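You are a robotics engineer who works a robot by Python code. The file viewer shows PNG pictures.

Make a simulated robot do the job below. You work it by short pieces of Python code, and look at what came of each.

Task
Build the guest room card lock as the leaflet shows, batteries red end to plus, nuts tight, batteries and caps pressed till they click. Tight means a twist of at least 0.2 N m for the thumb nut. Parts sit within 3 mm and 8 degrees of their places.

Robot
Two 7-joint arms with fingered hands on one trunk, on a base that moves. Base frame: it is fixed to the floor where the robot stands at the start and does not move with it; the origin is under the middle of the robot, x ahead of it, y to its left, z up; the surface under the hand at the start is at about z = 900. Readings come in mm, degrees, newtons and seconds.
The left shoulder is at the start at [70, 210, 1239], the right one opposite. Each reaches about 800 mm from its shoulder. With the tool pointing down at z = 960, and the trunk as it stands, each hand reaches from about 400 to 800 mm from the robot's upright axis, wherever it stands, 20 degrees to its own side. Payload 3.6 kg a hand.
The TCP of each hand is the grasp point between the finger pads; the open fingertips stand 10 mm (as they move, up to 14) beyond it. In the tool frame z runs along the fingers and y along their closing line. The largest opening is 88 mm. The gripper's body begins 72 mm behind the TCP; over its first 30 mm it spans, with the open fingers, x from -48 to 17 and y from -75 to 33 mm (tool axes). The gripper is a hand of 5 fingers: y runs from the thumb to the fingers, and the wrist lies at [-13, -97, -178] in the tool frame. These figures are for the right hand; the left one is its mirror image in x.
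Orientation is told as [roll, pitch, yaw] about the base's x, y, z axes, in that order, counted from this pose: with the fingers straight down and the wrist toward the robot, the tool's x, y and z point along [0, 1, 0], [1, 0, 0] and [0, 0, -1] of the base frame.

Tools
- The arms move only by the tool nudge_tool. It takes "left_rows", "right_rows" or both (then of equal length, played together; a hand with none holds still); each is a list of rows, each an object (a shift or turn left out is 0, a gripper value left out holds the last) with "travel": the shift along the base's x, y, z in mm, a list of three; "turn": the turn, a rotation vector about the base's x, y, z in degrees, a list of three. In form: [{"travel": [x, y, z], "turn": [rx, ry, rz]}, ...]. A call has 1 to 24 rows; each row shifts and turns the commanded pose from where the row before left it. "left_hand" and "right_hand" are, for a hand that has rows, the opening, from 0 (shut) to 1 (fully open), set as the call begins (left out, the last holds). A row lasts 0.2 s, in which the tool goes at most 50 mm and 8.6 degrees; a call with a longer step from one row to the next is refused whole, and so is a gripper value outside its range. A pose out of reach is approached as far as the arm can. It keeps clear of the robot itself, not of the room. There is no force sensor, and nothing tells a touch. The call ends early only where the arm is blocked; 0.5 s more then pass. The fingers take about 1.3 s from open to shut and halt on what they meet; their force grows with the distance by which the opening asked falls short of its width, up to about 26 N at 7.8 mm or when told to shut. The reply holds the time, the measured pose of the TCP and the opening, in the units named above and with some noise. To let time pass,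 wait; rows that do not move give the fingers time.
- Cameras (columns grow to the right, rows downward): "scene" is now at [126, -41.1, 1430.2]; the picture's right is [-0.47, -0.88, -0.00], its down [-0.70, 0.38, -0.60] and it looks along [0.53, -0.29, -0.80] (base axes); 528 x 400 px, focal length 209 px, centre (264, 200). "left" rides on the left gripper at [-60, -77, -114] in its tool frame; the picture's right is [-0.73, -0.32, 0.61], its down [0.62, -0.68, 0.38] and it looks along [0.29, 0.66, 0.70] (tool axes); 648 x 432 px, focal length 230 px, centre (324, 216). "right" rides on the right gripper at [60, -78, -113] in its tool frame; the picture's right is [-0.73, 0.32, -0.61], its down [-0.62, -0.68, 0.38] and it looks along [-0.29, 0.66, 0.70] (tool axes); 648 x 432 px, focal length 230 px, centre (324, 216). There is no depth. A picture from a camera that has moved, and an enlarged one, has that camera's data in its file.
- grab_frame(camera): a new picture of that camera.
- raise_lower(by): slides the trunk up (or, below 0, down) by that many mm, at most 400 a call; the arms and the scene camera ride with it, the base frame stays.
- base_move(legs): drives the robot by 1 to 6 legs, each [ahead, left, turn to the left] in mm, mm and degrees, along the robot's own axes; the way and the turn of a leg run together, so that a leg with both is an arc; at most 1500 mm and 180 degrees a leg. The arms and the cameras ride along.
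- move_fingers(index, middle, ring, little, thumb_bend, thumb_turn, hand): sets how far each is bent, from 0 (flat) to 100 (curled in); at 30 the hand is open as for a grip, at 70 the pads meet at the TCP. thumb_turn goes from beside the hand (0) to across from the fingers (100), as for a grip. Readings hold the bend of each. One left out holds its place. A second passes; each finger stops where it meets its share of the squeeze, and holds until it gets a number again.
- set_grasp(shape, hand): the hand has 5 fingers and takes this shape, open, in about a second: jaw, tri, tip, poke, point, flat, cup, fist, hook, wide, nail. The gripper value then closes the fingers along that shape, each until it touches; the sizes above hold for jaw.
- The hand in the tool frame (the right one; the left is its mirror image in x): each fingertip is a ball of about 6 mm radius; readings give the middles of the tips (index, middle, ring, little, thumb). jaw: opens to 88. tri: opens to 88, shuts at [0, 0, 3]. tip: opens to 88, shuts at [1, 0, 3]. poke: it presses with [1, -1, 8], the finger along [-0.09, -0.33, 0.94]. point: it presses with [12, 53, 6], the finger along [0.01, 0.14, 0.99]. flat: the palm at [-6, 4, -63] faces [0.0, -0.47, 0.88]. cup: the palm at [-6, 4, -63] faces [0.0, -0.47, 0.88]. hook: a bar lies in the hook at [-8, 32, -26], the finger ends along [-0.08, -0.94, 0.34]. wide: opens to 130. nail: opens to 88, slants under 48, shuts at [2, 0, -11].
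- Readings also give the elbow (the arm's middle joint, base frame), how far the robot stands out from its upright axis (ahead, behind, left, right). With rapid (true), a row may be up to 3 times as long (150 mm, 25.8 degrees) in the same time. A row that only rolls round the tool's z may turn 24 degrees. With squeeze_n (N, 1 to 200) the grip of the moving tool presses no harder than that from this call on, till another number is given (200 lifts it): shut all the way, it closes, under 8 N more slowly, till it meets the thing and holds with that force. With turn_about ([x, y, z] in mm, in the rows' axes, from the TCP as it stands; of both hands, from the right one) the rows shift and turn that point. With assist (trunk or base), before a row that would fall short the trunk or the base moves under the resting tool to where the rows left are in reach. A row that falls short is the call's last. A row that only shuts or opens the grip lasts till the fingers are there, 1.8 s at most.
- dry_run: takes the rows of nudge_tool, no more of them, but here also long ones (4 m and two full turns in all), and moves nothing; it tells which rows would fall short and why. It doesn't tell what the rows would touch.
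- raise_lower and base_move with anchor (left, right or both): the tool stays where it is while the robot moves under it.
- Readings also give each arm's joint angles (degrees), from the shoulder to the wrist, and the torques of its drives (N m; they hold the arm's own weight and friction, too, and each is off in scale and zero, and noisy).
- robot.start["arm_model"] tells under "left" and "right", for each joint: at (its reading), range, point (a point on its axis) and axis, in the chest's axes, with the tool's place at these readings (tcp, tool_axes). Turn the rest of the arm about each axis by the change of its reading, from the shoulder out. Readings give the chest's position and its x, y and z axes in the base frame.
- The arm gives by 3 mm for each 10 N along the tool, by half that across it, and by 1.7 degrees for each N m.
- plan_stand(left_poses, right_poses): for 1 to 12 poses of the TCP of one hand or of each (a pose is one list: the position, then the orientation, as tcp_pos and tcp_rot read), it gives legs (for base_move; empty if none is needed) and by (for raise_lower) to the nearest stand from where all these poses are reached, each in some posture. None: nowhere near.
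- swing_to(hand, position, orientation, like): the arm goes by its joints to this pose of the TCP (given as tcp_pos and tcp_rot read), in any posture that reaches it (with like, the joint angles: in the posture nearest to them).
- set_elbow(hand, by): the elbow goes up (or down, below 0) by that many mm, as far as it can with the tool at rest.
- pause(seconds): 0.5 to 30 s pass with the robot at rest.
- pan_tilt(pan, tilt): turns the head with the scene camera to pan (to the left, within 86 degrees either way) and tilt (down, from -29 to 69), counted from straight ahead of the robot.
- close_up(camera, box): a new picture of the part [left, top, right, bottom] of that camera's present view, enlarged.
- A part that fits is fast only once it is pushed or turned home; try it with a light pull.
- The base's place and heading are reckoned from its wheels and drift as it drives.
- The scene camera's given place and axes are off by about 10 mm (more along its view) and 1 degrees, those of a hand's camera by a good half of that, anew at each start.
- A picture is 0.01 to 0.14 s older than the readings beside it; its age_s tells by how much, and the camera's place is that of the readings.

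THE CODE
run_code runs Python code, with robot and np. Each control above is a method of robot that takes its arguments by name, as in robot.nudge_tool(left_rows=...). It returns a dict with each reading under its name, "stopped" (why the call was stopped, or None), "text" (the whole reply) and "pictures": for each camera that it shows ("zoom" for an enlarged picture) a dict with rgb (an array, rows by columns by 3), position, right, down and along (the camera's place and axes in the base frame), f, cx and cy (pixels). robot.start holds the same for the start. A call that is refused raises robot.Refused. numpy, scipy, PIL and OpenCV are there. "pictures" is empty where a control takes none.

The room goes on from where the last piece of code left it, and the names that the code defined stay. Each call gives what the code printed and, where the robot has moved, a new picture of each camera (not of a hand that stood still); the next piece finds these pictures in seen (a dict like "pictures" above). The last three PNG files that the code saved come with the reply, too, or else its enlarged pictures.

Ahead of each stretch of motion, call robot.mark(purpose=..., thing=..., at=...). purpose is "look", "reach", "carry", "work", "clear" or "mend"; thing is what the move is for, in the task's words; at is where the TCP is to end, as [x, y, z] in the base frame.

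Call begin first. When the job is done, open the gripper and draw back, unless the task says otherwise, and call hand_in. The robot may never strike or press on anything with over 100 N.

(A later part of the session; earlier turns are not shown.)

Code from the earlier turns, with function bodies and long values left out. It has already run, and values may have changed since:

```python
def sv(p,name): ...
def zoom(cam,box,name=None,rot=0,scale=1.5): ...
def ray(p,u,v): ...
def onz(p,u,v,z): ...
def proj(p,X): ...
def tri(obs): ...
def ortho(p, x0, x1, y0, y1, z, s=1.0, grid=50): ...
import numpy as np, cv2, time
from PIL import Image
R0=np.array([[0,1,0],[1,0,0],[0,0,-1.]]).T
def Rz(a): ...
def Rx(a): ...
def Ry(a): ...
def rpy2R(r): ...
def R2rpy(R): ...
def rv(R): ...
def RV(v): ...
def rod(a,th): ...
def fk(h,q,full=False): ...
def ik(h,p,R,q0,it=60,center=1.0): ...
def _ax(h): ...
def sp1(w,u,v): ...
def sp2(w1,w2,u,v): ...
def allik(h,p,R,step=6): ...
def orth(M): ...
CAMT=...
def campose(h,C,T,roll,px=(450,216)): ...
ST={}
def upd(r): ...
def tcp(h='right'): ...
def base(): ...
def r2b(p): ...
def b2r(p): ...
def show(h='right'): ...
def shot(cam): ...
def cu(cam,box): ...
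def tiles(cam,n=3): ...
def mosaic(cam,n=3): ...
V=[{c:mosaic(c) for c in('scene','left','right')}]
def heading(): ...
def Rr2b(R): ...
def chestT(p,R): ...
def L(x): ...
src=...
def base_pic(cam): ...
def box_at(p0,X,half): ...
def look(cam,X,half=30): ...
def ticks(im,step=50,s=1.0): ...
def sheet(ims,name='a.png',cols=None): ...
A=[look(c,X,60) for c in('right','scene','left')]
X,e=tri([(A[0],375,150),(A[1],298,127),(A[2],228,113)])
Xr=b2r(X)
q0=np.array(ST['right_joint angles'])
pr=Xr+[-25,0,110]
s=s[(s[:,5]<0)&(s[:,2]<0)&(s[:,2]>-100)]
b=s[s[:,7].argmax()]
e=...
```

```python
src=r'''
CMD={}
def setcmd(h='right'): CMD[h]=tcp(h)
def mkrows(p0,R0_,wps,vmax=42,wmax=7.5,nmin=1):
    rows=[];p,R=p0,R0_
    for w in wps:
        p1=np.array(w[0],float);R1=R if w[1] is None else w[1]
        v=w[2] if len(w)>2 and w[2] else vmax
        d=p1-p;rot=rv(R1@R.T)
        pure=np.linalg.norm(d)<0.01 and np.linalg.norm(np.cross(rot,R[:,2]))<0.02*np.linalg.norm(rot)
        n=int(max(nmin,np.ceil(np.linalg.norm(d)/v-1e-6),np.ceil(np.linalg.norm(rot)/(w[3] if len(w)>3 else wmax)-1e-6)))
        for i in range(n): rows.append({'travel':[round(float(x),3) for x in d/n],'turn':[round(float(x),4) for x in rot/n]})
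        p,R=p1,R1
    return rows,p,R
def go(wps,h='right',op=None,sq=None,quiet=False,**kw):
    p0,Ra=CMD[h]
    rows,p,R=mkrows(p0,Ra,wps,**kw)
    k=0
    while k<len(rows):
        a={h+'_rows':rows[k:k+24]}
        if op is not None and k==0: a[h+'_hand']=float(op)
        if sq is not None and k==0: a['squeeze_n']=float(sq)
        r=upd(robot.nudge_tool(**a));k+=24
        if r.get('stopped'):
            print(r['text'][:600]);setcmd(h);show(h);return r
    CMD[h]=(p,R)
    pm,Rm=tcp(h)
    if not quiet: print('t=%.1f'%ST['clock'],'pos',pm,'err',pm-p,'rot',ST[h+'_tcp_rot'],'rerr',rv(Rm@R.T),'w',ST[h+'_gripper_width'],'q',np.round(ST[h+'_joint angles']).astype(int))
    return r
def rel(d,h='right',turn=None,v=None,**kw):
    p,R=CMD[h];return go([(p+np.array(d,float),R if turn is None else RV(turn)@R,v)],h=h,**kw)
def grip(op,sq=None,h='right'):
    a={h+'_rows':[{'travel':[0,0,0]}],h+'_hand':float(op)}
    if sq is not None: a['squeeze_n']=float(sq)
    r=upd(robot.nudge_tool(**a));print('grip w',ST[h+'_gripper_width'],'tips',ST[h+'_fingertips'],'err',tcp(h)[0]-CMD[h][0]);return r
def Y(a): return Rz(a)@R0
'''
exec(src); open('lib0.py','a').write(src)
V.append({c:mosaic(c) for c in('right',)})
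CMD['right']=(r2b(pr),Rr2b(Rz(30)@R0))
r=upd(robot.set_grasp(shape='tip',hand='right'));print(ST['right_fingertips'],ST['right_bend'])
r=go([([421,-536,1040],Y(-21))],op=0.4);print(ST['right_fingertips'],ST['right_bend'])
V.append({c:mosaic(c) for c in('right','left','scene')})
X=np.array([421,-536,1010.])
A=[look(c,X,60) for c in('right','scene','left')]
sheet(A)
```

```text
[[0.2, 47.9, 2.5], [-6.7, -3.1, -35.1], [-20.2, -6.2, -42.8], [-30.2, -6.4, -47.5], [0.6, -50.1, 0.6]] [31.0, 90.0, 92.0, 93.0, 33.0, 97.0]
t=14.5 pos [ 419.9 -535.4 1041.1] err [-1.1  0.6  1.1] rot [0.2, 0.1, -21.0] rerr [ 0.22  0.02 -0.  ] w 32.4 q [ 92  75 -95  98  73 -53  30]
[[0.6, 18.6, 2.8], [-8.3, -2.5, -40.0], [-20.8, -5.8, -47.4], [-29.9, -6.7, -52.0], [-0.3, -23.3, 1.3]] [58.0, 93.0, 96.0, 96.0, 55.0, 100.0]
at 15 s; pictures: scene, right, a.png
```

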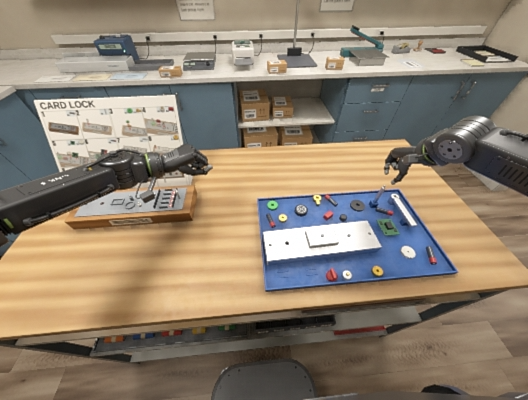

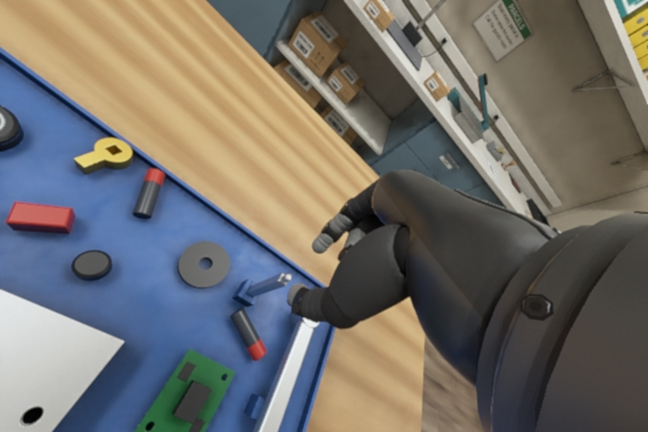

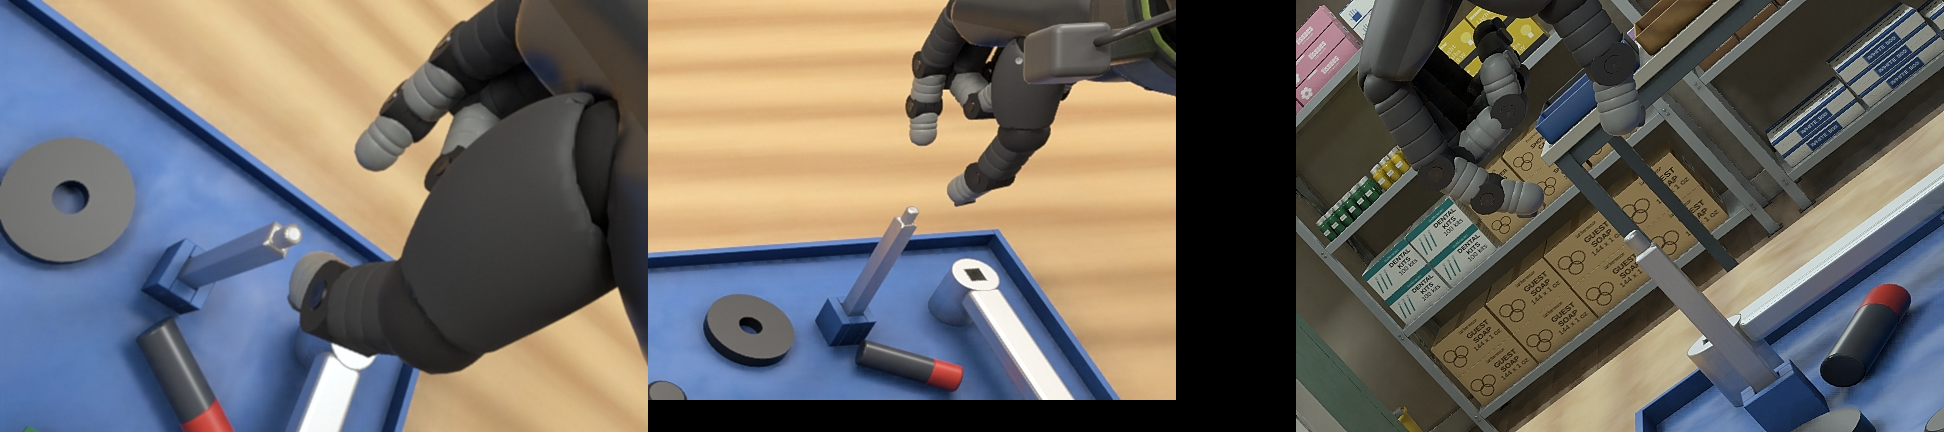

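```python
def camR(p): return orth(np.array([p['right'],p['down'],p['along']]).T)
for v in V:
    for c in('right','left'):
        if c in v:
            p=v[c];s=p['st'];R=rpy2R(s[c+'_tcp_rot'])
            print(c,R.T@(p['position']-np.array(s[c+'_tcp_pos'])),rv((R.T@camR(p)).T@CAMT[c][1]),p['position'],s[c+'_tcp_pos'],s[c+'_tcp_rot'])
    if 'scene' in v: print('scene',v['scene']['position'],v['scene']['along']*100,v['scene']['st']['chest position'])
sift=cv2.SIFT_create(nfeatures=6000,contrastThreshold=0.02)
def feats(p):
    if 'kp' not in p:
        g=cv2.cvtColor(p['rgb'],cv2.COLOR_RGB2GRAY);kp,de=sift.detectAndCompute(g,None)
        de=np.sqrt(de/(de.sum(1,keepdims=True)+1e-6)).astype(np.float32)
        uv=np.array([k.pt for k in kp])+0.25;sz=np.array([k.size for k in kp])
        # ortho features
        s=2.0;x0,x1,y0,y1=100,950,-720,420
        o=ortho(p,x0,x1,y0,y1,912,s,0);g=cv2.cvtColor(o,cv2.COLOR_RGB2GRAY)
        kp2,de2=sift.detectAndCompute(g,cv2.erode((g>0).astype(np.uint8),np.ones((15,15))))
        if len(kp2):
            de2=np.sqrt(de2/(de2.sum(1,keepdims=True)+1e-6)).astype(np.float32)
            q=np.array([k.pt for k in kp2])+0.25;X=np.c_[x1-q[:,1]/s,y1-q[:,0]/s,np.full(len(q),912)]
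            ok=(X-p['position'])@p['along']>10
            uv=np.r_[uv,proj(p,X)[ok]];de=np.r_[de,de2[ok]];sz=np.r_[sz,np.array([k.size for k in kp2])[ok]]
        p['kp']=(uv,de,sz)
    return p['kp']
def dirs(p,uv):
    d=np.c_[(uv[:,0]-p['cx'])/p['f'],(uv[:,1]-p['cy'])/p['f'],np.ones(len(uv))];return d/np.linalg.norm(d,axis=1)[:,None]
def match(p,q,tol=2.0):
    a,da,sa=feats(p);b,db,sb=feats(q)
    S=da@db.T;j=S.argmax(1);ib=S.argmax(0);best=S[np.arange(len(a)),j]
    S2=S.copy()
    for i in range(len(a)): S2[i,np.linalg.norm(b-b[j[i]],axis=1)<3]=0
    sec=S2.max(1)
    ok=(ib[j]==np.arange(len(a)))&(np.sqrt(2-2*np.minimum(best,1))<0.78*np.sqrt(2-2*np.minimum(sec,1)))&(sa<30)&(sb[j]<30)
    i=np.where(ok)[0];j=j[i]
    d1=dirs(p,a[i])@camR(p).T;d2=dirs(q,b[j])@camR(q).T;t=np.array(q['position'])-p['position']
    n=np.cross(t,d1);n/=np.linalg.norm(n,axis=1)[:,None]+1e-9
    e=np.degrees(abs((n*d2).sum(1)))
    ok=(e<tol+np.degrees(12/np.linalg.norm(t))*np.linalg.norm(np.cross(d1,d2),axis=1))
    if p['cam']==q['cam']!='scene': ok&=np.linalg.norm(a[i]-b[j],axis=1)>8
    return i[ok],j[ok]
views=[]
for k,v in enumerate(V):
    for c,p in v.items():
        p['stand']=0 if k==0 else 1;p['k']=k;views.append(p)
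t=time.time()
MT={}
for i in range(len(views)):
    for j in range(i+1,len(views)):
        if np.linalg.norm(views[i]['position']-views[j]['position'])<8: continue
        MT[i,j]=match(views[i],views[j])
print(time.time()-t,[(v['cam'],v['k']) for v in views])
print({k:len(m[0]) for k,m in MT.items()})
```

```text
right [  59.1   -76.8  -113.87] [-0.12  0.22 -0.02] [ 281.  -273.  1323.5] [357.6, -332.3, 1209.6] [-0.1, 0.1, 0.0]
left [ -58.54  -76.1  -115.6 ] [ 0.01 -0.08 -0.35] [ 333.1  -18.8 1261.7] [409.0, 39.8, 1146.0] [-0.1, 0.0, 0.2]
scene [ 126.   -41.1 1430.2] [ 53.25 -28.61 -79.66] [3.2, -1.0, 1238.3]
right [  60.09  -77.17 -112.66] [-0.11  0.15  0.2 ] [ 209.5 -318.3 1323.2] [259.9, -401.8, 1210.3] [0.1, 0.1, -21.0]
left [ -60.06  -78.67 -114.47] [-0.14 -0.05 -0.04] [ 347.5 -101.2 1260.6] [442.3, -72.9, 1146.1] [0.1, 0.1, -20.9]
scene [ 173.3  -21.8 1437.3] [ 60.11 -29.11 -74.43] [46.2, 34.7, 1239.9]
left [ -57.69  -77.21 -114.41] [-0.05  0.12 -0.05] [ 577.5   55.1 1097.1] [639.1, -78.3, 1069.0] [4.0, -42.9, -91.7]
scene [ 174.2  -21.  1439.9] [ 60.07 -29.14 -74.45] [47.3, 35.2, 1242.1]
right [  60.17  -77.07 -113.87] [-0.21  0.01  0.09] [ 312.3 -479.3 1223.8] [397.5, -527.2, 1109.9] [-0.1, 0.1, 8.8]
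right [  61.92  -77.69 -114.45] [0.   0.05 0.12] [ 369.6 -450.2 1155.9] [419.9, -535.4, 1041.1] [0.2, 0.1, -21.0]
left [ -57.68  -77.14 -114.48] [-0.05  0.11 -0.08] [ 577.5   54.9 1097.2] [639.1, -78.5, 1069.0] [4.0, -42.9, -91.7]
scene [ 175.3  -21.6 1436.8] [ 60.01 -29.11 -74.51] [48.4, 35.6, 1238.9]
179.36919045448303 [('scene', 0), ('left', 0), ('right', 0), ('scene', 1), ('left', 1), ('right', 1), ('scene', 2), ('left', 2), ('right', 3), ('right', 4), ('left', 4), ('scene', 4)]
{(0, 1): 185, (0, 2): 340, (0, 3): 1167, (0, 4): 160, (0, 5): 269, (0, 6): 1310, (0, 7): 39, (0, 8): 118, (0, 9): 136, (0, 10): 41, (0, 11): 1344, (1, 2): 83, (1, 3): 70, (1, 4): 121, (1, 5): 19, (1, 6): 82, (1, 7): 12, (1, 8): 16, (1, 9): 9, (1, 10): 19, (1, 11): 93, (2, 3): 323, (2, 4): 153, (2, 5): 622, (2, 6): 322, (2, 7): 27, (2, 8): 686, (2, 9): 187, (2, 10): 29, (2, 11): 311, (3, 4): 184, (3, 5): 327, (3, 7): 48, (3, 8): 164, (3, 9): 116, (3, 10): 45, (4, 5): 86, (4, 6): 165, (4, 7): 63, (4, 8): 132, (4, 9): 63, (4, 10): 57, (4, 11): 179, (5, 6): 319, (5, 7): 41, (5, 8): 343, (5, 9): 557, (5, 10): 33, (5, 11): 321, (6, 7): 41, (6, 8): 148, (6, 9): 121, (6, 10): 42, (7, 8): 32, (7, 9): 23, (7, 11): 35, (8, 9): 303, (8, 10): 29, (8, 11): 135, (9, 10): 22, (9, 11): 123, (10, 11): 30}
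at 15 s; pictures: none, as the robot has not moved
```

```python
def build_tracks(views,MT):
    par={}
    def find(x):
        while par.setdefault(x,x)!=x:
            par[x]=par[par[x]];x=par[x]
        return x
    for (i,j),(a,b) in MT.items():
        for x,y in zip(a,b): par[find((i,x))]=find((j,y))
    G={}
    for x in list(par): G.setdefault(find(x),[]).append(x)
    tr=[]
    for g in G.values():
        d={}
        for i,x in g: d.setdefault(i,[]).append(views[i]['kp'][0][x])
        if any(np.ptp(np.array(v),axis=0).max()>3 for v in d.values()): continue
        P=np.array([views[i]['position'] for i in d])
        if np.ptp(P,axis=0).max()<100: continue
        tr.append({i:np.mean(v,0) for i,v in d.items()})
    return tr
def pack(views,tr):
    vi=np.array([i for t in tr for i in t]);pi=np.array([k for k,t in enumerate(tr) for i in t])
    D=np.array([dirs(views[i],t[i][None])[0] for t in tr for i in t]);return vi,pi,D
CI={'scene':0,'left':1,'right':2}
def poses(x,views,ns):
    Ps=[];Rs=[]
    for k,v in enumerate(views):
        R=camR(v);p=np.array(v['position'],float);m=x[6*CI[v['cam']]:][:6];n=x[18+3*ns+6*k:][:6]
        p=p+R@m[:3]+n[:3];R=RV(n[3:])@R@RV(m[3:])
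        s=x[18+3*v['stand']:][:3];c=np.array([*v['st']['robot x, y, heading'][:2],0])
        p=Rz(s[2])@(p-c)+c+[s[0],s[1],0];R=Rz(s[2])@R
        Ps.append(p);Rs.append(R)
    return np.array(Ps),np.array(Rs)
def tri_all(Ps,Rs,vi,pi,D,w=None,n=None):
    d=np.einsum('nij,nj->ni',Rs[vi],D);o=Ps[vi];M=np.eye(3)-d[:,:,None]*d[:,None,:]
    if w is not None: M=M*w[:,None,None]
    n=pi.max()+1;A=np.zeros((n,3,3));b=np.zeros((n,3))
    Mo=np.einsum('nij,nj->ni',M,o)
    for i in range(3):
        b[:,i]=np.bincount(pi,Mo[:,i],n)
        for j in range(3): A[:,i,j]=np.bincount(pi,M[:,i,j],n)
    X=np.linalg.solve(A+1e-14*np.eye(3),b[...,None])[...,0]
    c=np.einsum('nji,nj->ni',Rs[vi],X[pi]-o)
    return X,c
def run_ba(views,tr,x0=None,ref=1,verbose=True):
    ns=max(v['stand'] for v in views)+1
    sig=np.r_[[8,8,12,1,1,1],[5,5,5,.6,.6,.6]*2,np.concatenate([[1e-3]*3 if s==ref else [15,15,1] for s in range(ns)]),[.7,.7,.7,.08,.08,.08]*len(views)]
    x=np.zeros(len(sig))
    if x0 is not None: x[:18]=x0[:18]
    for thr in(30,8,3,1.5,1.2):
        vi,pi,D=pack(views,tr);Ps,Rs=poses(x,views,ns);X,c=tri_all(Ps,Rs,vi,pi,D)
        w=1/np.maximum(np.linalg.norm(c,axis=1),80)**2;X,c=tri_all(Ps,Rs,vi,pi,D,w)
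        e=np.linalg.norm(c/np.linalg.norm(c,axis=1)[:,None]-D,axis=1)*690
        rng=np.linalg.norm(c,axis=1)
        bad=np.bincount(pi,(e>thr)|(rng<90)|(rng>8000))>0
        use=[t for t,b in zip(tr,bad) if not b]
        vi,pi,D=pack(views,use);X,c=tri_all(Ps,Rs,vi,pi,D);w=1/np.maximum(np.linalg.norm(c,axis=1),80)**2
        def res(x):
            Ps,Rs=poses(x,views,ns);X,c=tri_all(Ps,Rs,vi,pi,D,w)
            r=(c/np.linalg.norm(c,axis=1)[:,None]-D)*690/0.5
            return r
        for it in range(4):
            r=res(x);ww=1/np.sqrt(1+(r**2).sum(1)/(thr/1.5)**2)[:,None]
            J=np.array([((res(x+np.eye(len(x))[k]*1e-3)-r)*ww).ravel()/1e-3 for k in range(len(x))]).T
            H=J.T@J+np.diag(1/sig**2);x=x-np.linalg.solve(H,J.T@(r*ww).ravel()+x/sig**2)
        if verbose: print(thr,len(use),'med px',np.median(np.linalg.norm(res(x),axis=1))*.5)
    sd=np.sqrt(np.diag(np.linalg.inv(H)))
    Ps,Rs=poses(x,views,ns);X,c=tri_all(Ps,Rs,vi,pi,D,w)
    return x,sd,Ps,Rs,X,use
tr=build_tracks(views,MT);print(len(tr))
t=time.time();x,sd,Ps,Rs,XP,use=run_ba(views,tr);print(time.time()-t)
print(x[:18].reshape(3,6));print(sd[:18].reshape(3,6));print(x[18:24]);print(x[24:].reshape(-1,6))
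print(np.histogram(XP[:,2],bins=[-500,-20,20,300,800,890,895,898,900,902,904,906,910,920,940,960,1000,3000]))
```

```text
2940
30 2674 med px 0.2971988840352731
8 2504 med px 0.19882750120183323
3 2348 med px 0.17197977067362386
1.5 2191 med px 0.14664892994757778
1.2 2114 med px 0.13744598920773043
10.06425929069519
[[-3.38 -8.13  0.27 -0.78  0.11  0.2 ]
 [ 4.24 -2.48  3.91  0.    0.07 -0.19]
 [ 5.42 -3.23 -1.33 -0.38  0.   -0.05]]
[[1.4  1.66 2.03 0.09 0.11 0.1 ]
 [2.01 0.93 1.14 0.13 0.07 0.07]
 [1.35 1.67 1.46 0.08 0.11 0.1 ]]
[ 0.26  0.81 -0.04 -0.   -0.    0.  ]
[[ 0.62  0.43  0.41  0.   -0.01  0.01]
 [-0.37 -0.69 -0.3  -0.03 -0.08  0.04]
 [-0.25  0.26 -0.04 -0.04 -0.06 -0.01]
 [-0.32 -0.09 -0.17 -0.   -0.   -0.  ]
 [ 0.85  0.78  0.37  0.07  0.05  0.03]
 [-0.15  0.21  0.43 -0.03 -0.03 -0.11]
 [-0.22 -0.15 -0.11  0.   -0.   -0.  ]
 [-0.28  0.13  0.1   0.01 -0.01 -0.04]
 [ 0.17  0.27  0.3   0.02  0.09  0.04]
 [ 0.06 -0.74 -0.59  0.03  0.01  0.07]
 [-0.12 -0.18 -0.29 -0.   -0.01 -0.02]
 [ 0.01 -0.23 -0.12  0.    0.01 -0.  ]]
(array([  3, 172, 101, 220,  34,  66,  29,  21,  35,  15,  18,  40, 213, 212, 195,  89, 650]), array([-500,  -20,   20,  300,  800,  890,  895,  898,  900,  902,  904,  906,  910,  920,  940,  960, 1000, 3000]))
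at 15 s; pictures: none, as the robot has not moved
```

```python
src=r'''
def setpose(p,P,R):
    q=dict(p);q['position']=np.array(P);q['right'],q['down'],q['along']=R.T;q['raw']=p.get('raw',(np.array(p['position']),camR(p)));return q
def fix(p):
    P,R=p.get('raw',(np.array(p['position']),camR(p)));m=MOUNT[p['cam']]
    return setpose(p,P+R@m[:3],R@RV(m[3:]))
def like(p,ref): return setpose(p,ref['position'],camR(ref))
def draw(im,p,pts,col=(255,0,255),closed=True,s=1.0):
    uv=(proj(p,np.array(pts))*s-0.5)*16
    cv2.polylines(im,[np.round(uv).astype(np.int32)],closed,col,1,cv2.LINE_AA,4)
def circ(c,r,R=np.eye(3),n=48):
    a=np.linspace(0,2*np.pi,n,endpoint=False);return np.array(c)+np.c_[r*np.cos(a),r*np.sin(a),0*a]@R.T
def ball(p,c,r):
    d=np.array(c)-p['position'];d/=np.linalg.norm(d);a=np.cross(d,[0,0,1]);a/=np.linalg.norm(a);return circ(c,r,np.array([a,np.cross(d,a),d]).T)
def rect(c,a,b,yaw): return np.array(c)+np.array([[a,b,0],[a,-b,0],[-a,-b,0],[-a,b,0]])/2@Rz(yaw).T
def ov(p,curves,s=1.0):
    im=ticks(p['rgb'],s=s)
    for c in curves:
        if isinstance(c,tuple): draw(im,p,c[0],c[1],s=s)
        else: draw(im,p,c,s=s)
    return im
'''
exec(src); open('lib0.py','a').write(src)
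MOUNT={c:x[6*i:6*i+6].copy() for c,i in CI.items()}
VF=[setpose(v,P,R) for v,P,R in zip(views,Ps,Rs)]
ref={'right':VF[9],'left':VF[10],'scene':VF[11]}
pt,Rt=tcp()
A=[like(look(c,[421,-536,1022],32),ref[c]) for c in('right','scene','left')]
tips=np.array(ST['right_fingertips'])@Rt.T+pt
sheet([ov(p,[ball(p,tips[0],6),ball(p,tips[4],6),ball(p,tips[1],6)]) for p in A])
```

```text
at 15 s; pictures: a.png
```

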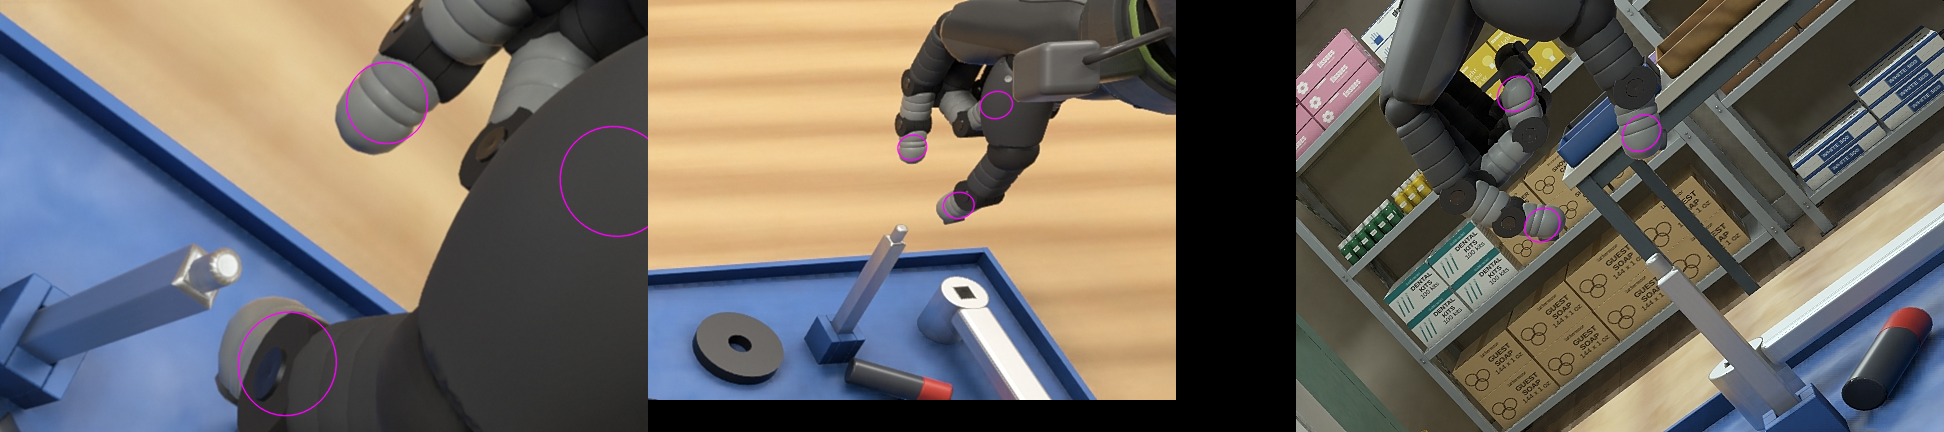

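```python
X,e=tri([(A[0],226,268),(A[1],254,228),(A[2],358,258)]);print(X,e)
B=[like(look(c,X-[0,0,12],14),ref[c]) for c in('right','left')]+[like(look('right',X-[0,0,85],14),ref['right'])]
def spindle_curves(top,yaw,ax=np.array([0,0,1.]),Ls=(8,80)):
    cs=[circ(top,2.5)]
    rs=[rect(top-ax*l,8,8,yaw) for l in Ls]
    return cs+rs+[np.array([rs[0][k],rs[-1][k]]) for k in range(4)]
sheet([ov(p,spindle_curves(X,-21)) for p in B])
```

```text
[ 419.13 -537.35 1001.51] [0.17, 0.3, 0.28]
at 15 s; pictures: a.png
```

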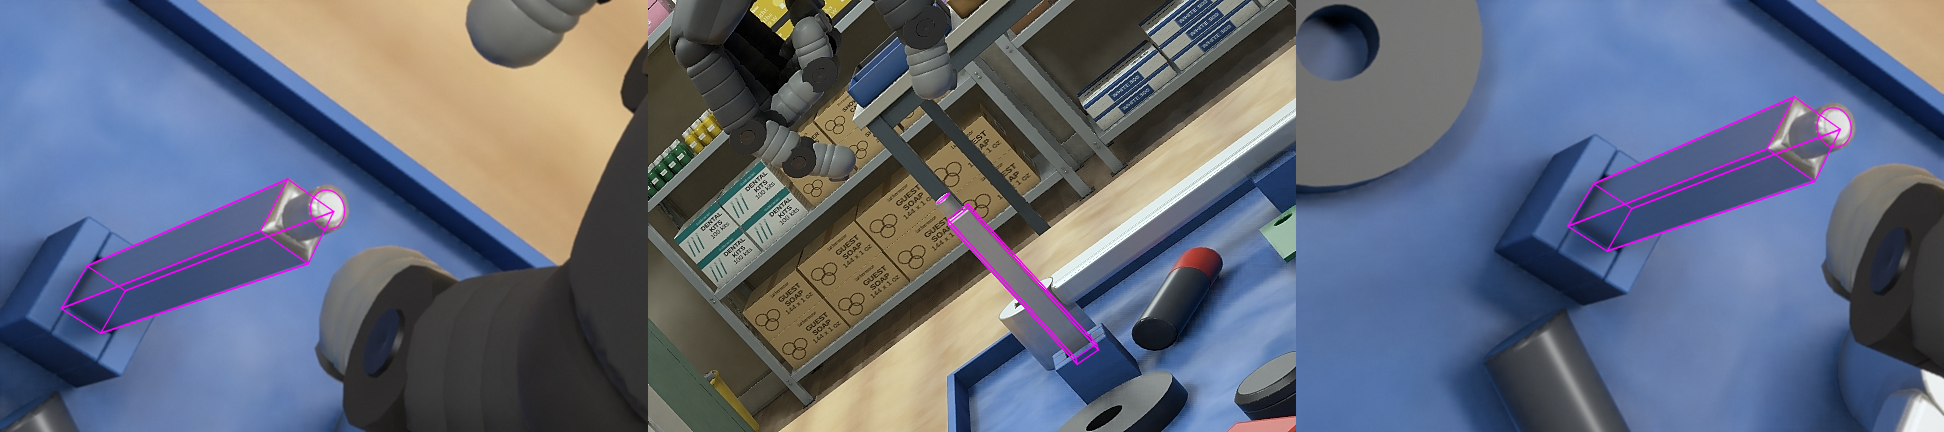

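```python
SP0=X.copy()
r=go([([419.8,-538.0,978.5],Y(-21),22)])
r=grip(0)
def views3(X,half=30,cams=('right','scene','left')): return [fix(look(c,X,half)) for c in cams]
A=views3(SP0-[0,0,25],35)
sheet([ov(p,spindle_curves(SP0,-21)) for p in A])
```

```text
t=15.7 pos [ 419.5 -537.1  980.3] err [-0.3  0.9  1.8] rot [0.2, 0.1, -20.9] rerr [0.22 0.02 0.1 ] w 35.4 q [  88   74 -101   96   68  -44   33]
grip w 1.3 tips [[1.4, 6.1, 3.0], [-6.0, -3.7, -45.5], [-21.7, -5.8, -50.7], [-30.3, -5.9, -56.1], [-1.5, -6.7, 1.9]] err [0.1 1.2 1.7]
at 18 s; pictures: scene, right, a.png
```

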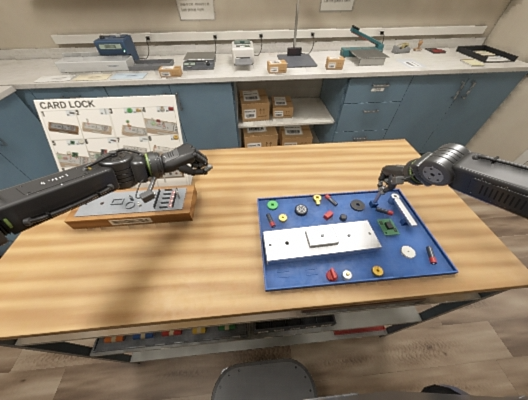

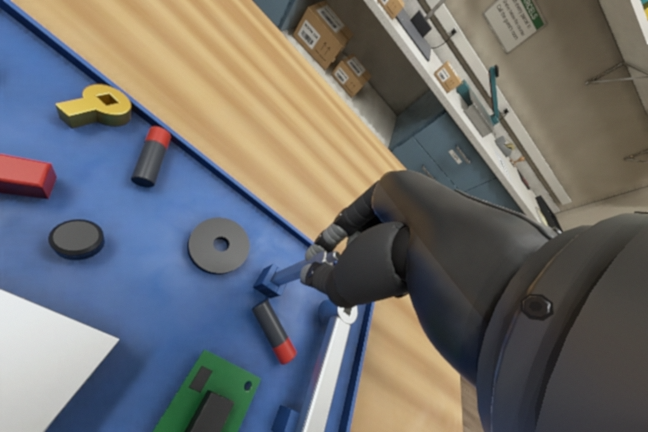

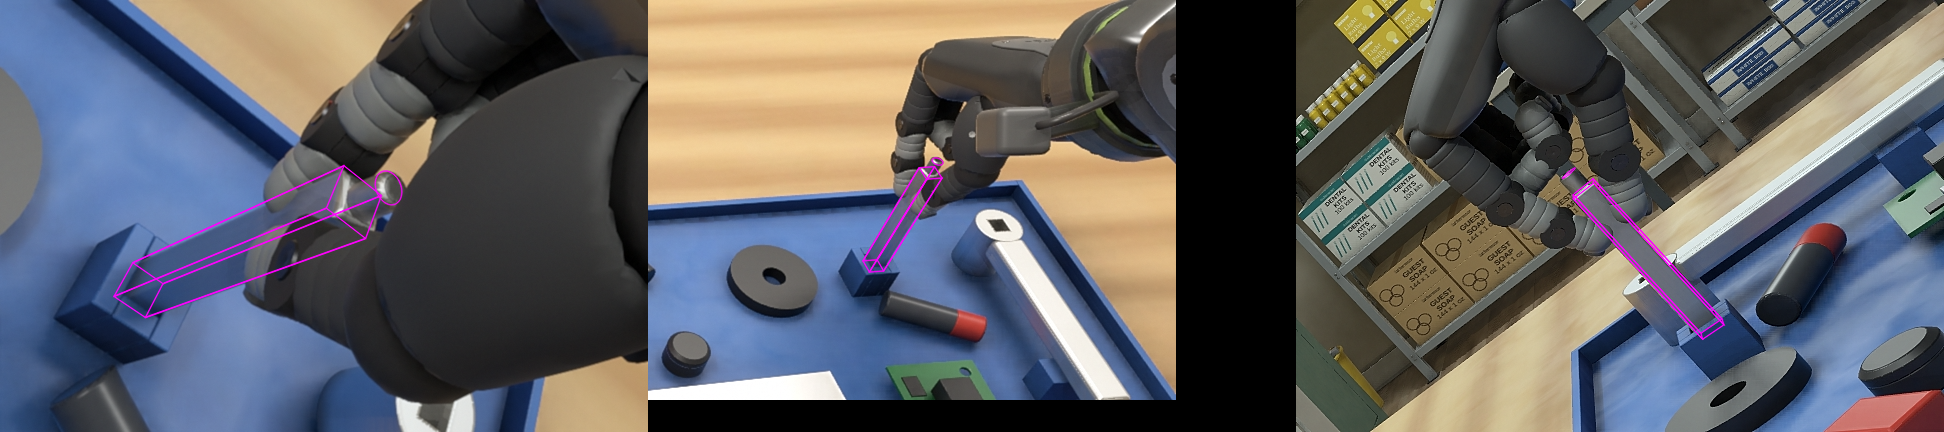

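```python
print(ST['right_bend'])
A=views3(SP0-[0,0,25],5)
def crop(p,X,half,out=500):
    uv=proj(p,X);d=(np.array(X)-p['position'])@p['along'];h=half*p['f']/d;s=out/2/h
    q=dict(p);q['f']=p['f']*s;q['cx']=(p['cx']-uv[0])*s+out/2;q['cy']=(p['cy']-uv[1])*s+out/2
    M=np.array([[s,0,q['cx']-s*p['cx']+.5*s-.5],[0,s,q['cy']-s*p['cy']+.5*s-.5]])
    q['rgb']=cv2.warpAffine(np.asarray(p['rgb']).astype(np.uint8),M,(out,out),flags=cv2.INTER_CUBIC);return q
def upright(p,X,half,out=500,up=(0,0,1)):
    # virtual camera at the same place, looking at X, with 'up' upward
    d=np.array(X,float)-p['position'];D=np.linalg.norm(d);d/=D;r=np.cross(d,up);r/=np.linalg.norm(r)
    q=dict(p);q['right'],q['down'],q['along']=r,np.cross(d,r),d;q['f']=out/2*D/half;q['cx']=q['cy']=out/2
    K=lambda p:np.array([[p['f'],0,p['cx']-.5],[0,p['f'],p['cy']-.5],[0,0,1]])
    H=K(q)@camR(q).T@camR(p)@np.linalg.inv(K(p))
    q['rgb']=cv2.warpPerspective(np.asarray(p['rgb']).astype(np.uint8),H,(out,out),flags=cv2.INTER_CUBIC);return q
sheet([upright(p,SP0-[0,0,22],25) for p in A])
```

```text
[69.0, 98.0, 99.0, 100.0, 69.0, 100.0]
at 18 s; pictures: a.png
```

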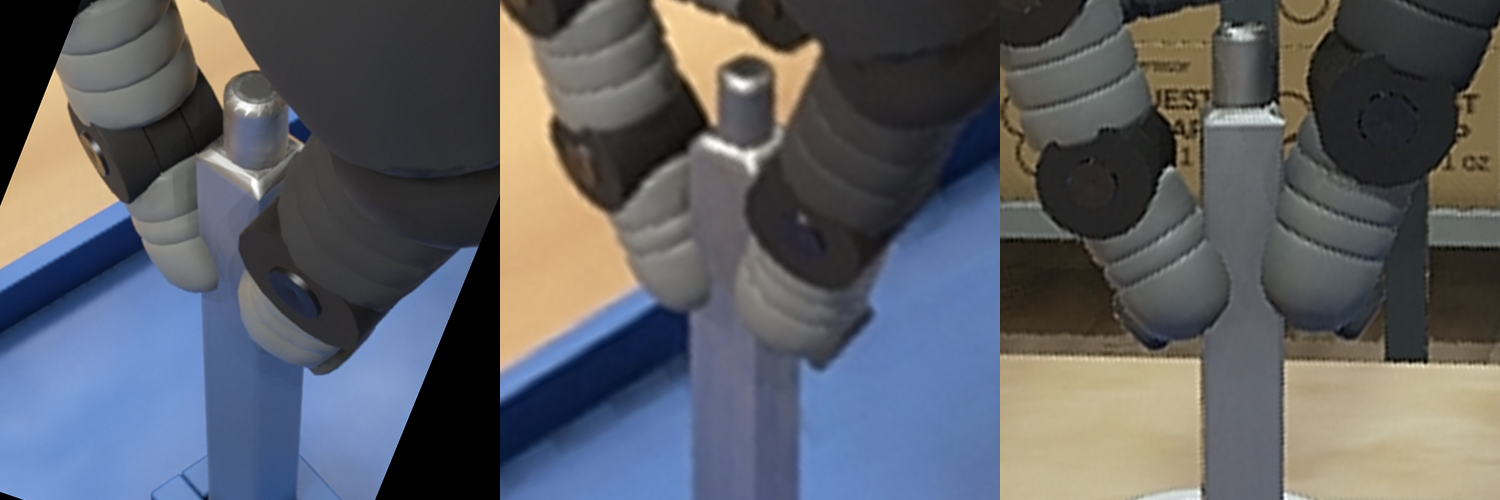

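```python
robot.mark(purpose='carry',thing='spindle',at=[790,290,1030])
r=go([(CMD['right'][0]+[0,0,24],None,12),(CMD['right'][0]+[0,0,80],None,30)])
pt,Rt=tcp()
A=views3(pt-[0,0,30],60)
sheet([upright(p,pt-[0,0,30],62,620) for p in A])
```

```text
t=19.6 pos [ 419.  -536.7 1059.9] err [-0.8  1.3  1.4] rot [0.3, 0.1, -20.9] rerr [ 0.32 -0.01  0.1 ] w 1.9 q [ 94  75 -95  98  75 -55  28]
at 20 s; pictures: scene, right, a.png
```

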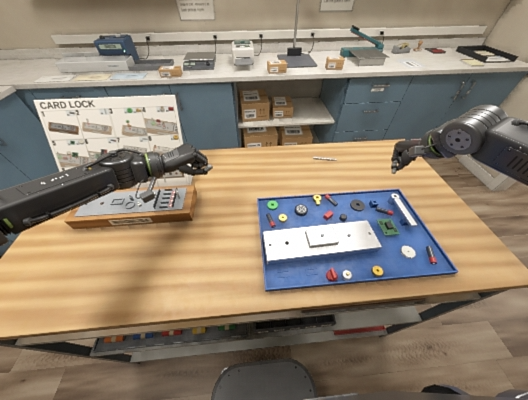

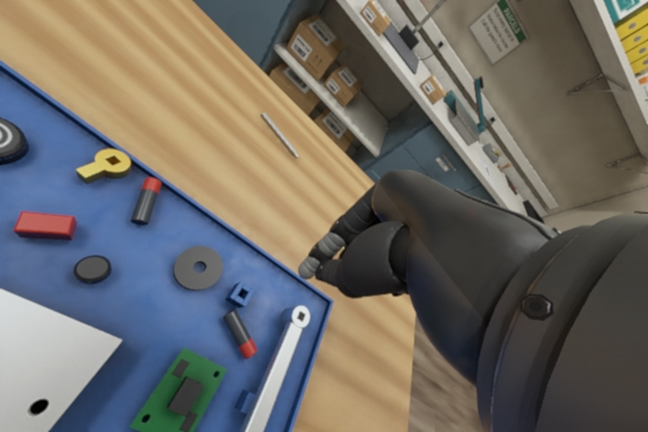

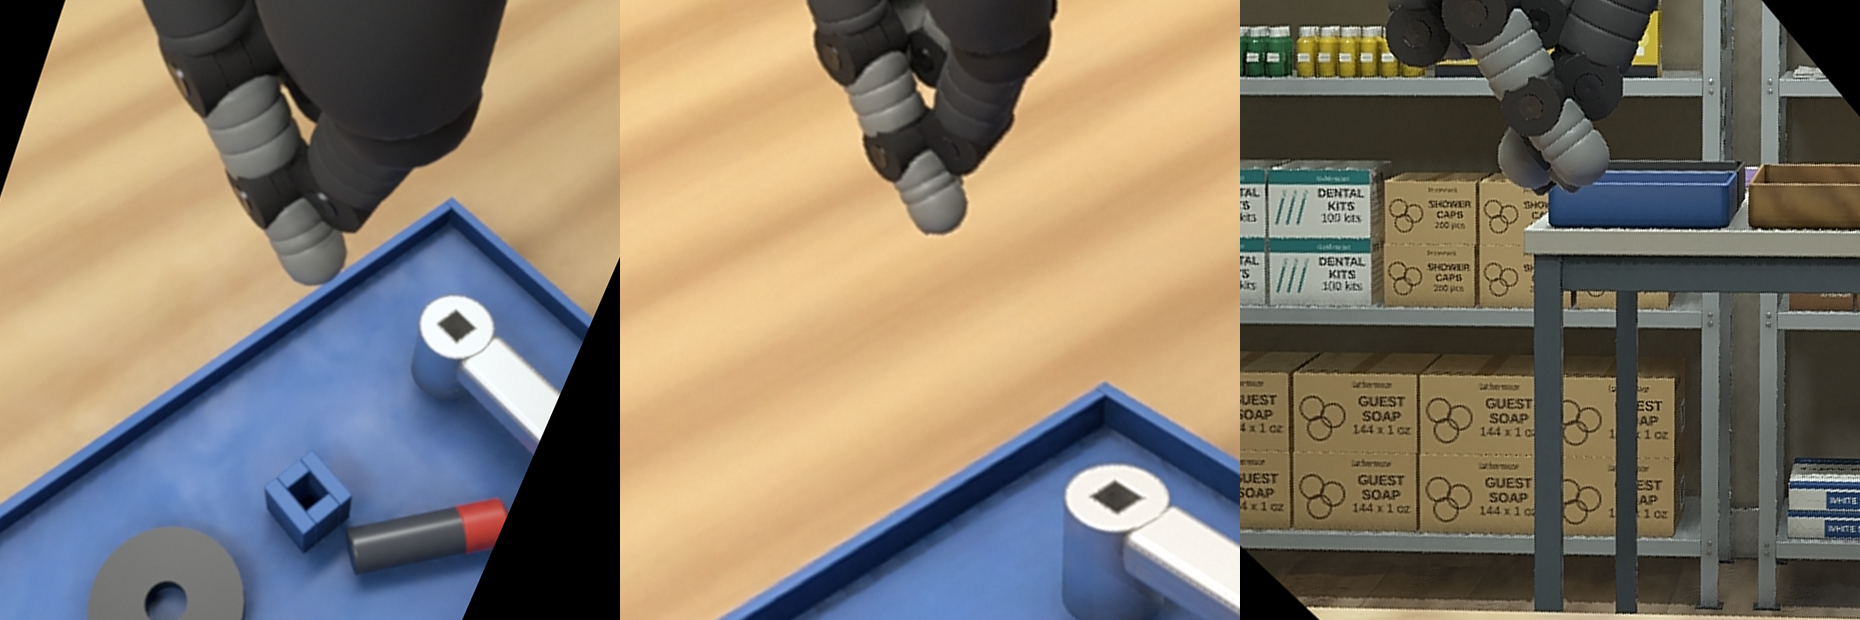

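```python
s0=fix(shot('scene'));Xs=onz(s0,323,158,904);print(Xs,b2r(Xs))
A=views3(Xs,60)
print(ST['right_fingertips'],ST['right_bend'])
x0,y0=np.round(Xs[:2],-1)
sheet([ortho(p,x0-60,x0+60,y0-70,y0+70,904,4.5,20) for p in A],'a.png')
m=fix(mosaic('scene'))
sheet([ortho(VF[11],150,650,-700,-80,910,1.5,0),ortho(m,150,650,-700,-80,910,1.5,0)],'b.png')
```

```text
[ 701.87 -547.17  904.  ] [ 826.19 -306.07  904.  ]
[[4.8, -11.8, -6.1], [-7.7, -2.3, -48.2], [-20.7, -3.8, -55.2], [-31.6, -4.3, -59.4], [-6.7, 4.8, -3.5]] [78.0, 100.0, 100.0, 100.0, 72.0, 100.0]
at 20 s; pictures: a.png, b.png
```

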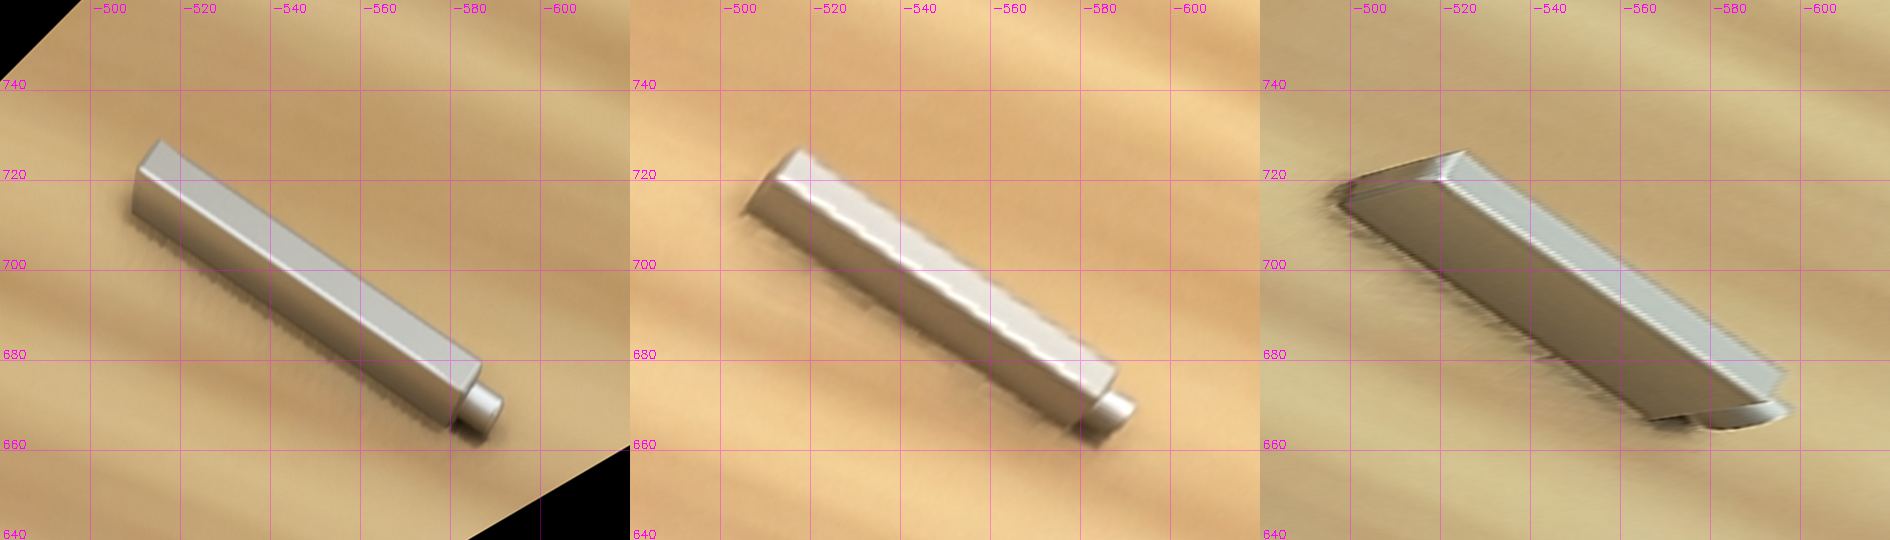

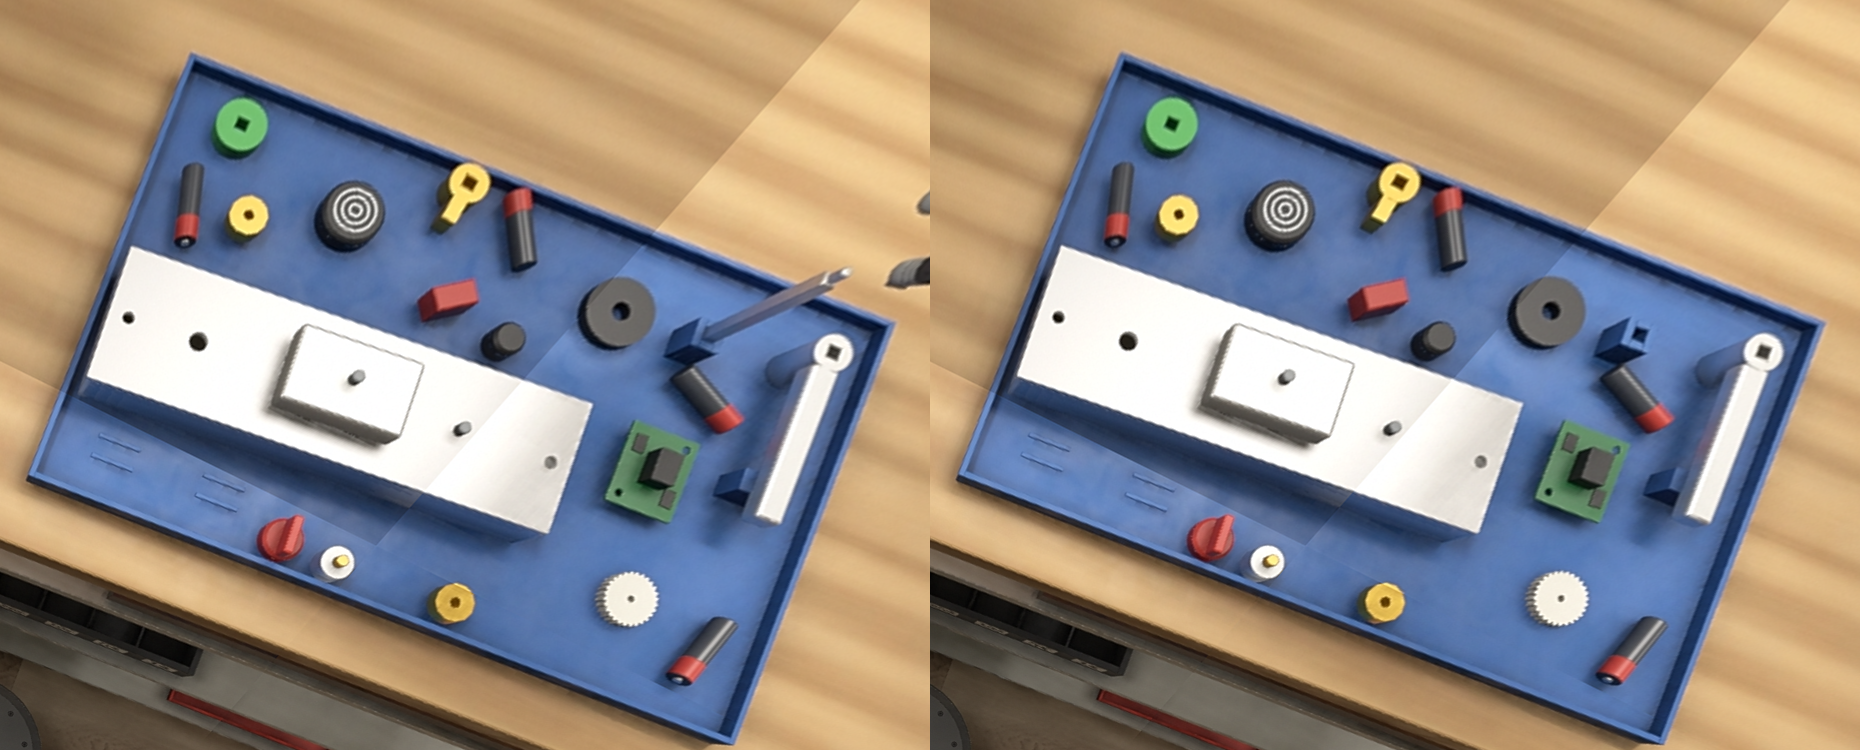

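```python
def o2w(c,r,x0,x1,y0,y1,z,s): return np.array([x1-r/s,y1-c/s,z])
def tri_ortho(obs): # (pic, point on its ortho plane)
    return tri([(p,*proj(p,X)) for p,X in obs])
a=(x0-60,x0+60,y0-70,y0+70,904,4.5)
for nm,pts in [('bot top near',[(138,167),(775-630,176),(1446-1260,178)]),('bot top far',[(160,141),(800-630,150),(1467-1260,151)]),('top near',[(467,392),(1101-630,394),(1768-1260,401)]),('bot low near',[(132,212),(747-630,210),(1340-1260,205)])]:
    print(nm,tri_ortho([(p,o2w(*q,*a)) for p,q in zip(A,pts)]))
sheet([ortho(VF[1],-100,450,-350,350,190,1.1,50),ortho(m,-100,450,-350,350,190,1.1,50),ortho(VF[5],-100,450,-350,350,190,1.1,50)])
for nm,R in [('z fwd',np.array([[0,0,-1],[0,1,0],[1,0,0]]).T),('z right',np.array([[0,0,-1],[1,0,0],[0,-1,0]]).T)]:
  for y in (0,-100,-200,-300):
    s=allik('right',np.array([600,y,1010-1239.]),R*1.0,8);s=s[(s[:,5]<0)]
    print(nm,y,s[s[:,7].argmax()].round(0) if len(s) else None)
```

```text
bot top near (array([ 717.55, -509.52,  907.8 ]), [0.45, 0.57, 0.19])
bot top far (array([ 723.38, -514.63,  907.74]), [0.28, 0.36, 0.08])
top near (array([ 669.44, -581.93,  907.16]), [0.36, 0.51, 0.22])
bot low near (array([ 717.69, -510.03,  899.78]), [0.28, 0.18, 0.13])
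z fwd 0 [ 57.  33. -88. 100. -47. -34.  20.  44.]
z fwd -100 [  69.   48. -104.  104.  -63.  -35.   46.   40.]
z fwd -200 [  69.   60. -104.  101.  -88.  -30.   73.   43.]
z fwd -300 [  63.   69.  -96.   92. -121.  -32.  106.   43.]
z right 0 None
z right -100 None
z right -200 [ 28. -15. -16.  71. -91. -73. -12.   8.]
z right -300 [ 24.  -7.  -8.  81. -85. -63. -17.  16.]
at 20 s; pictures: none, as the robot has not moved
```

```python
import os
print(os.getcwd(),os.path.getmtime('a.png'),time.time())
sheet([ortho(VF[1],-100,450,-350,350,190,0.9,50),ortho(m,-100,450,-350,350,190,0.9,50),ortho(VF[5],-100,450,-350,350,190,0.9,50)],'d.png')
print(Image.open('d.png').size,Image.open('a.png').size)
```

```text
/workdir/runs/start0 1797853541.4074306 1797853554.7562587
(1890, 495) (2310, 605)
at 20 s; pictures: d.png
```

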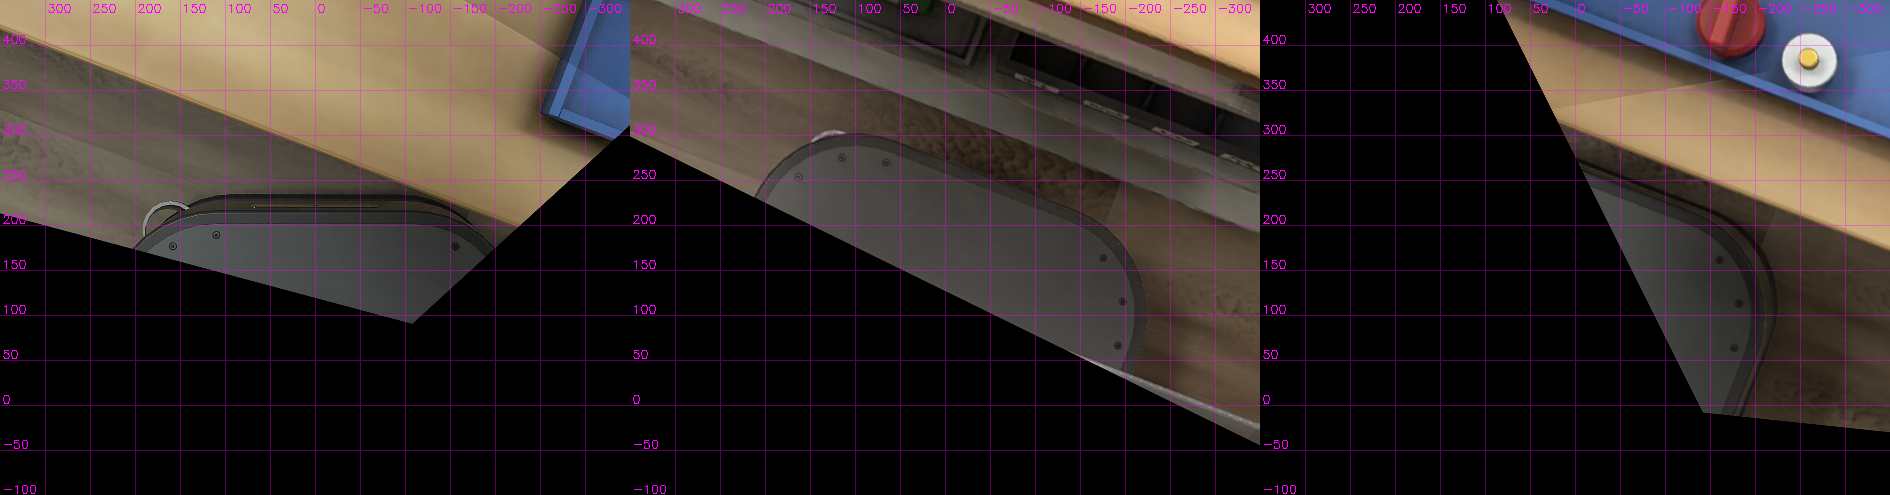

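```python
src=r'''
def leg(D,th):
    k=1 if abs(th)<1e-3 else np.radians(th/2)/np.sin(np.radians(th/2))
    a=Rz(-th/2)@np.array([D[0],D[1],0.])*k
    return [float(a[0]),float(a[1]),float(th)]
def drive(legs,**kw):
    r=upd(robot.base_move(legs=legs,**kw));setcmd('right');setcmd('left');print('base',ST['robot x, y, heading'],'t',ST['clock']);return r
'''
exec(src); open('lib0.py','a').write(src)
import inspect
B1=base().copy()   # table frame origin
sb=np.array([720.5,-512.1,903.8]);sd_=np.array([np.cos(np.radians(-123.6)),np.sin(np.radians(-123.6)),0])
pp=sb+74*sd_
robot.mark(purpose='mend',thing='spindle',at=L(pp))
r=upd(robot.set_grasp(shape='tri',hand='right'));print(ST['right_fingertips'])
drive([leg((-22,-200),45)])
pc,Rc=chestT(pp+[0,0,4],Y(-33.6));s=allik('right',pc,Rc,8);s=s[s[:,5]<0];print(pc,s[s[:,7].argmax()])
print(ST['right_joint angles'],tcp()[0])
```

```text
[[7.2, 46.8, 2.8], [-8.6, 44.9, 3.9], [-21.3, -5.9, -46.2], [-30.0, -7.4, -51.8], [-0.3, -45.6, 3.3]]
base [-50.3, -149.0, 25.9] t 24.2
[ 467.23 -698.42 -329.36] [  75.19   74.99 -104.     56.16   67.75  -39.47   60.96   41.53]
[94.5, 75.4, -95.1, 98.3, 74.7, -55.3, 28.1] [ 626.1 -269.1 1059.6]
at 24 s; pictures: scene, right, left
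```

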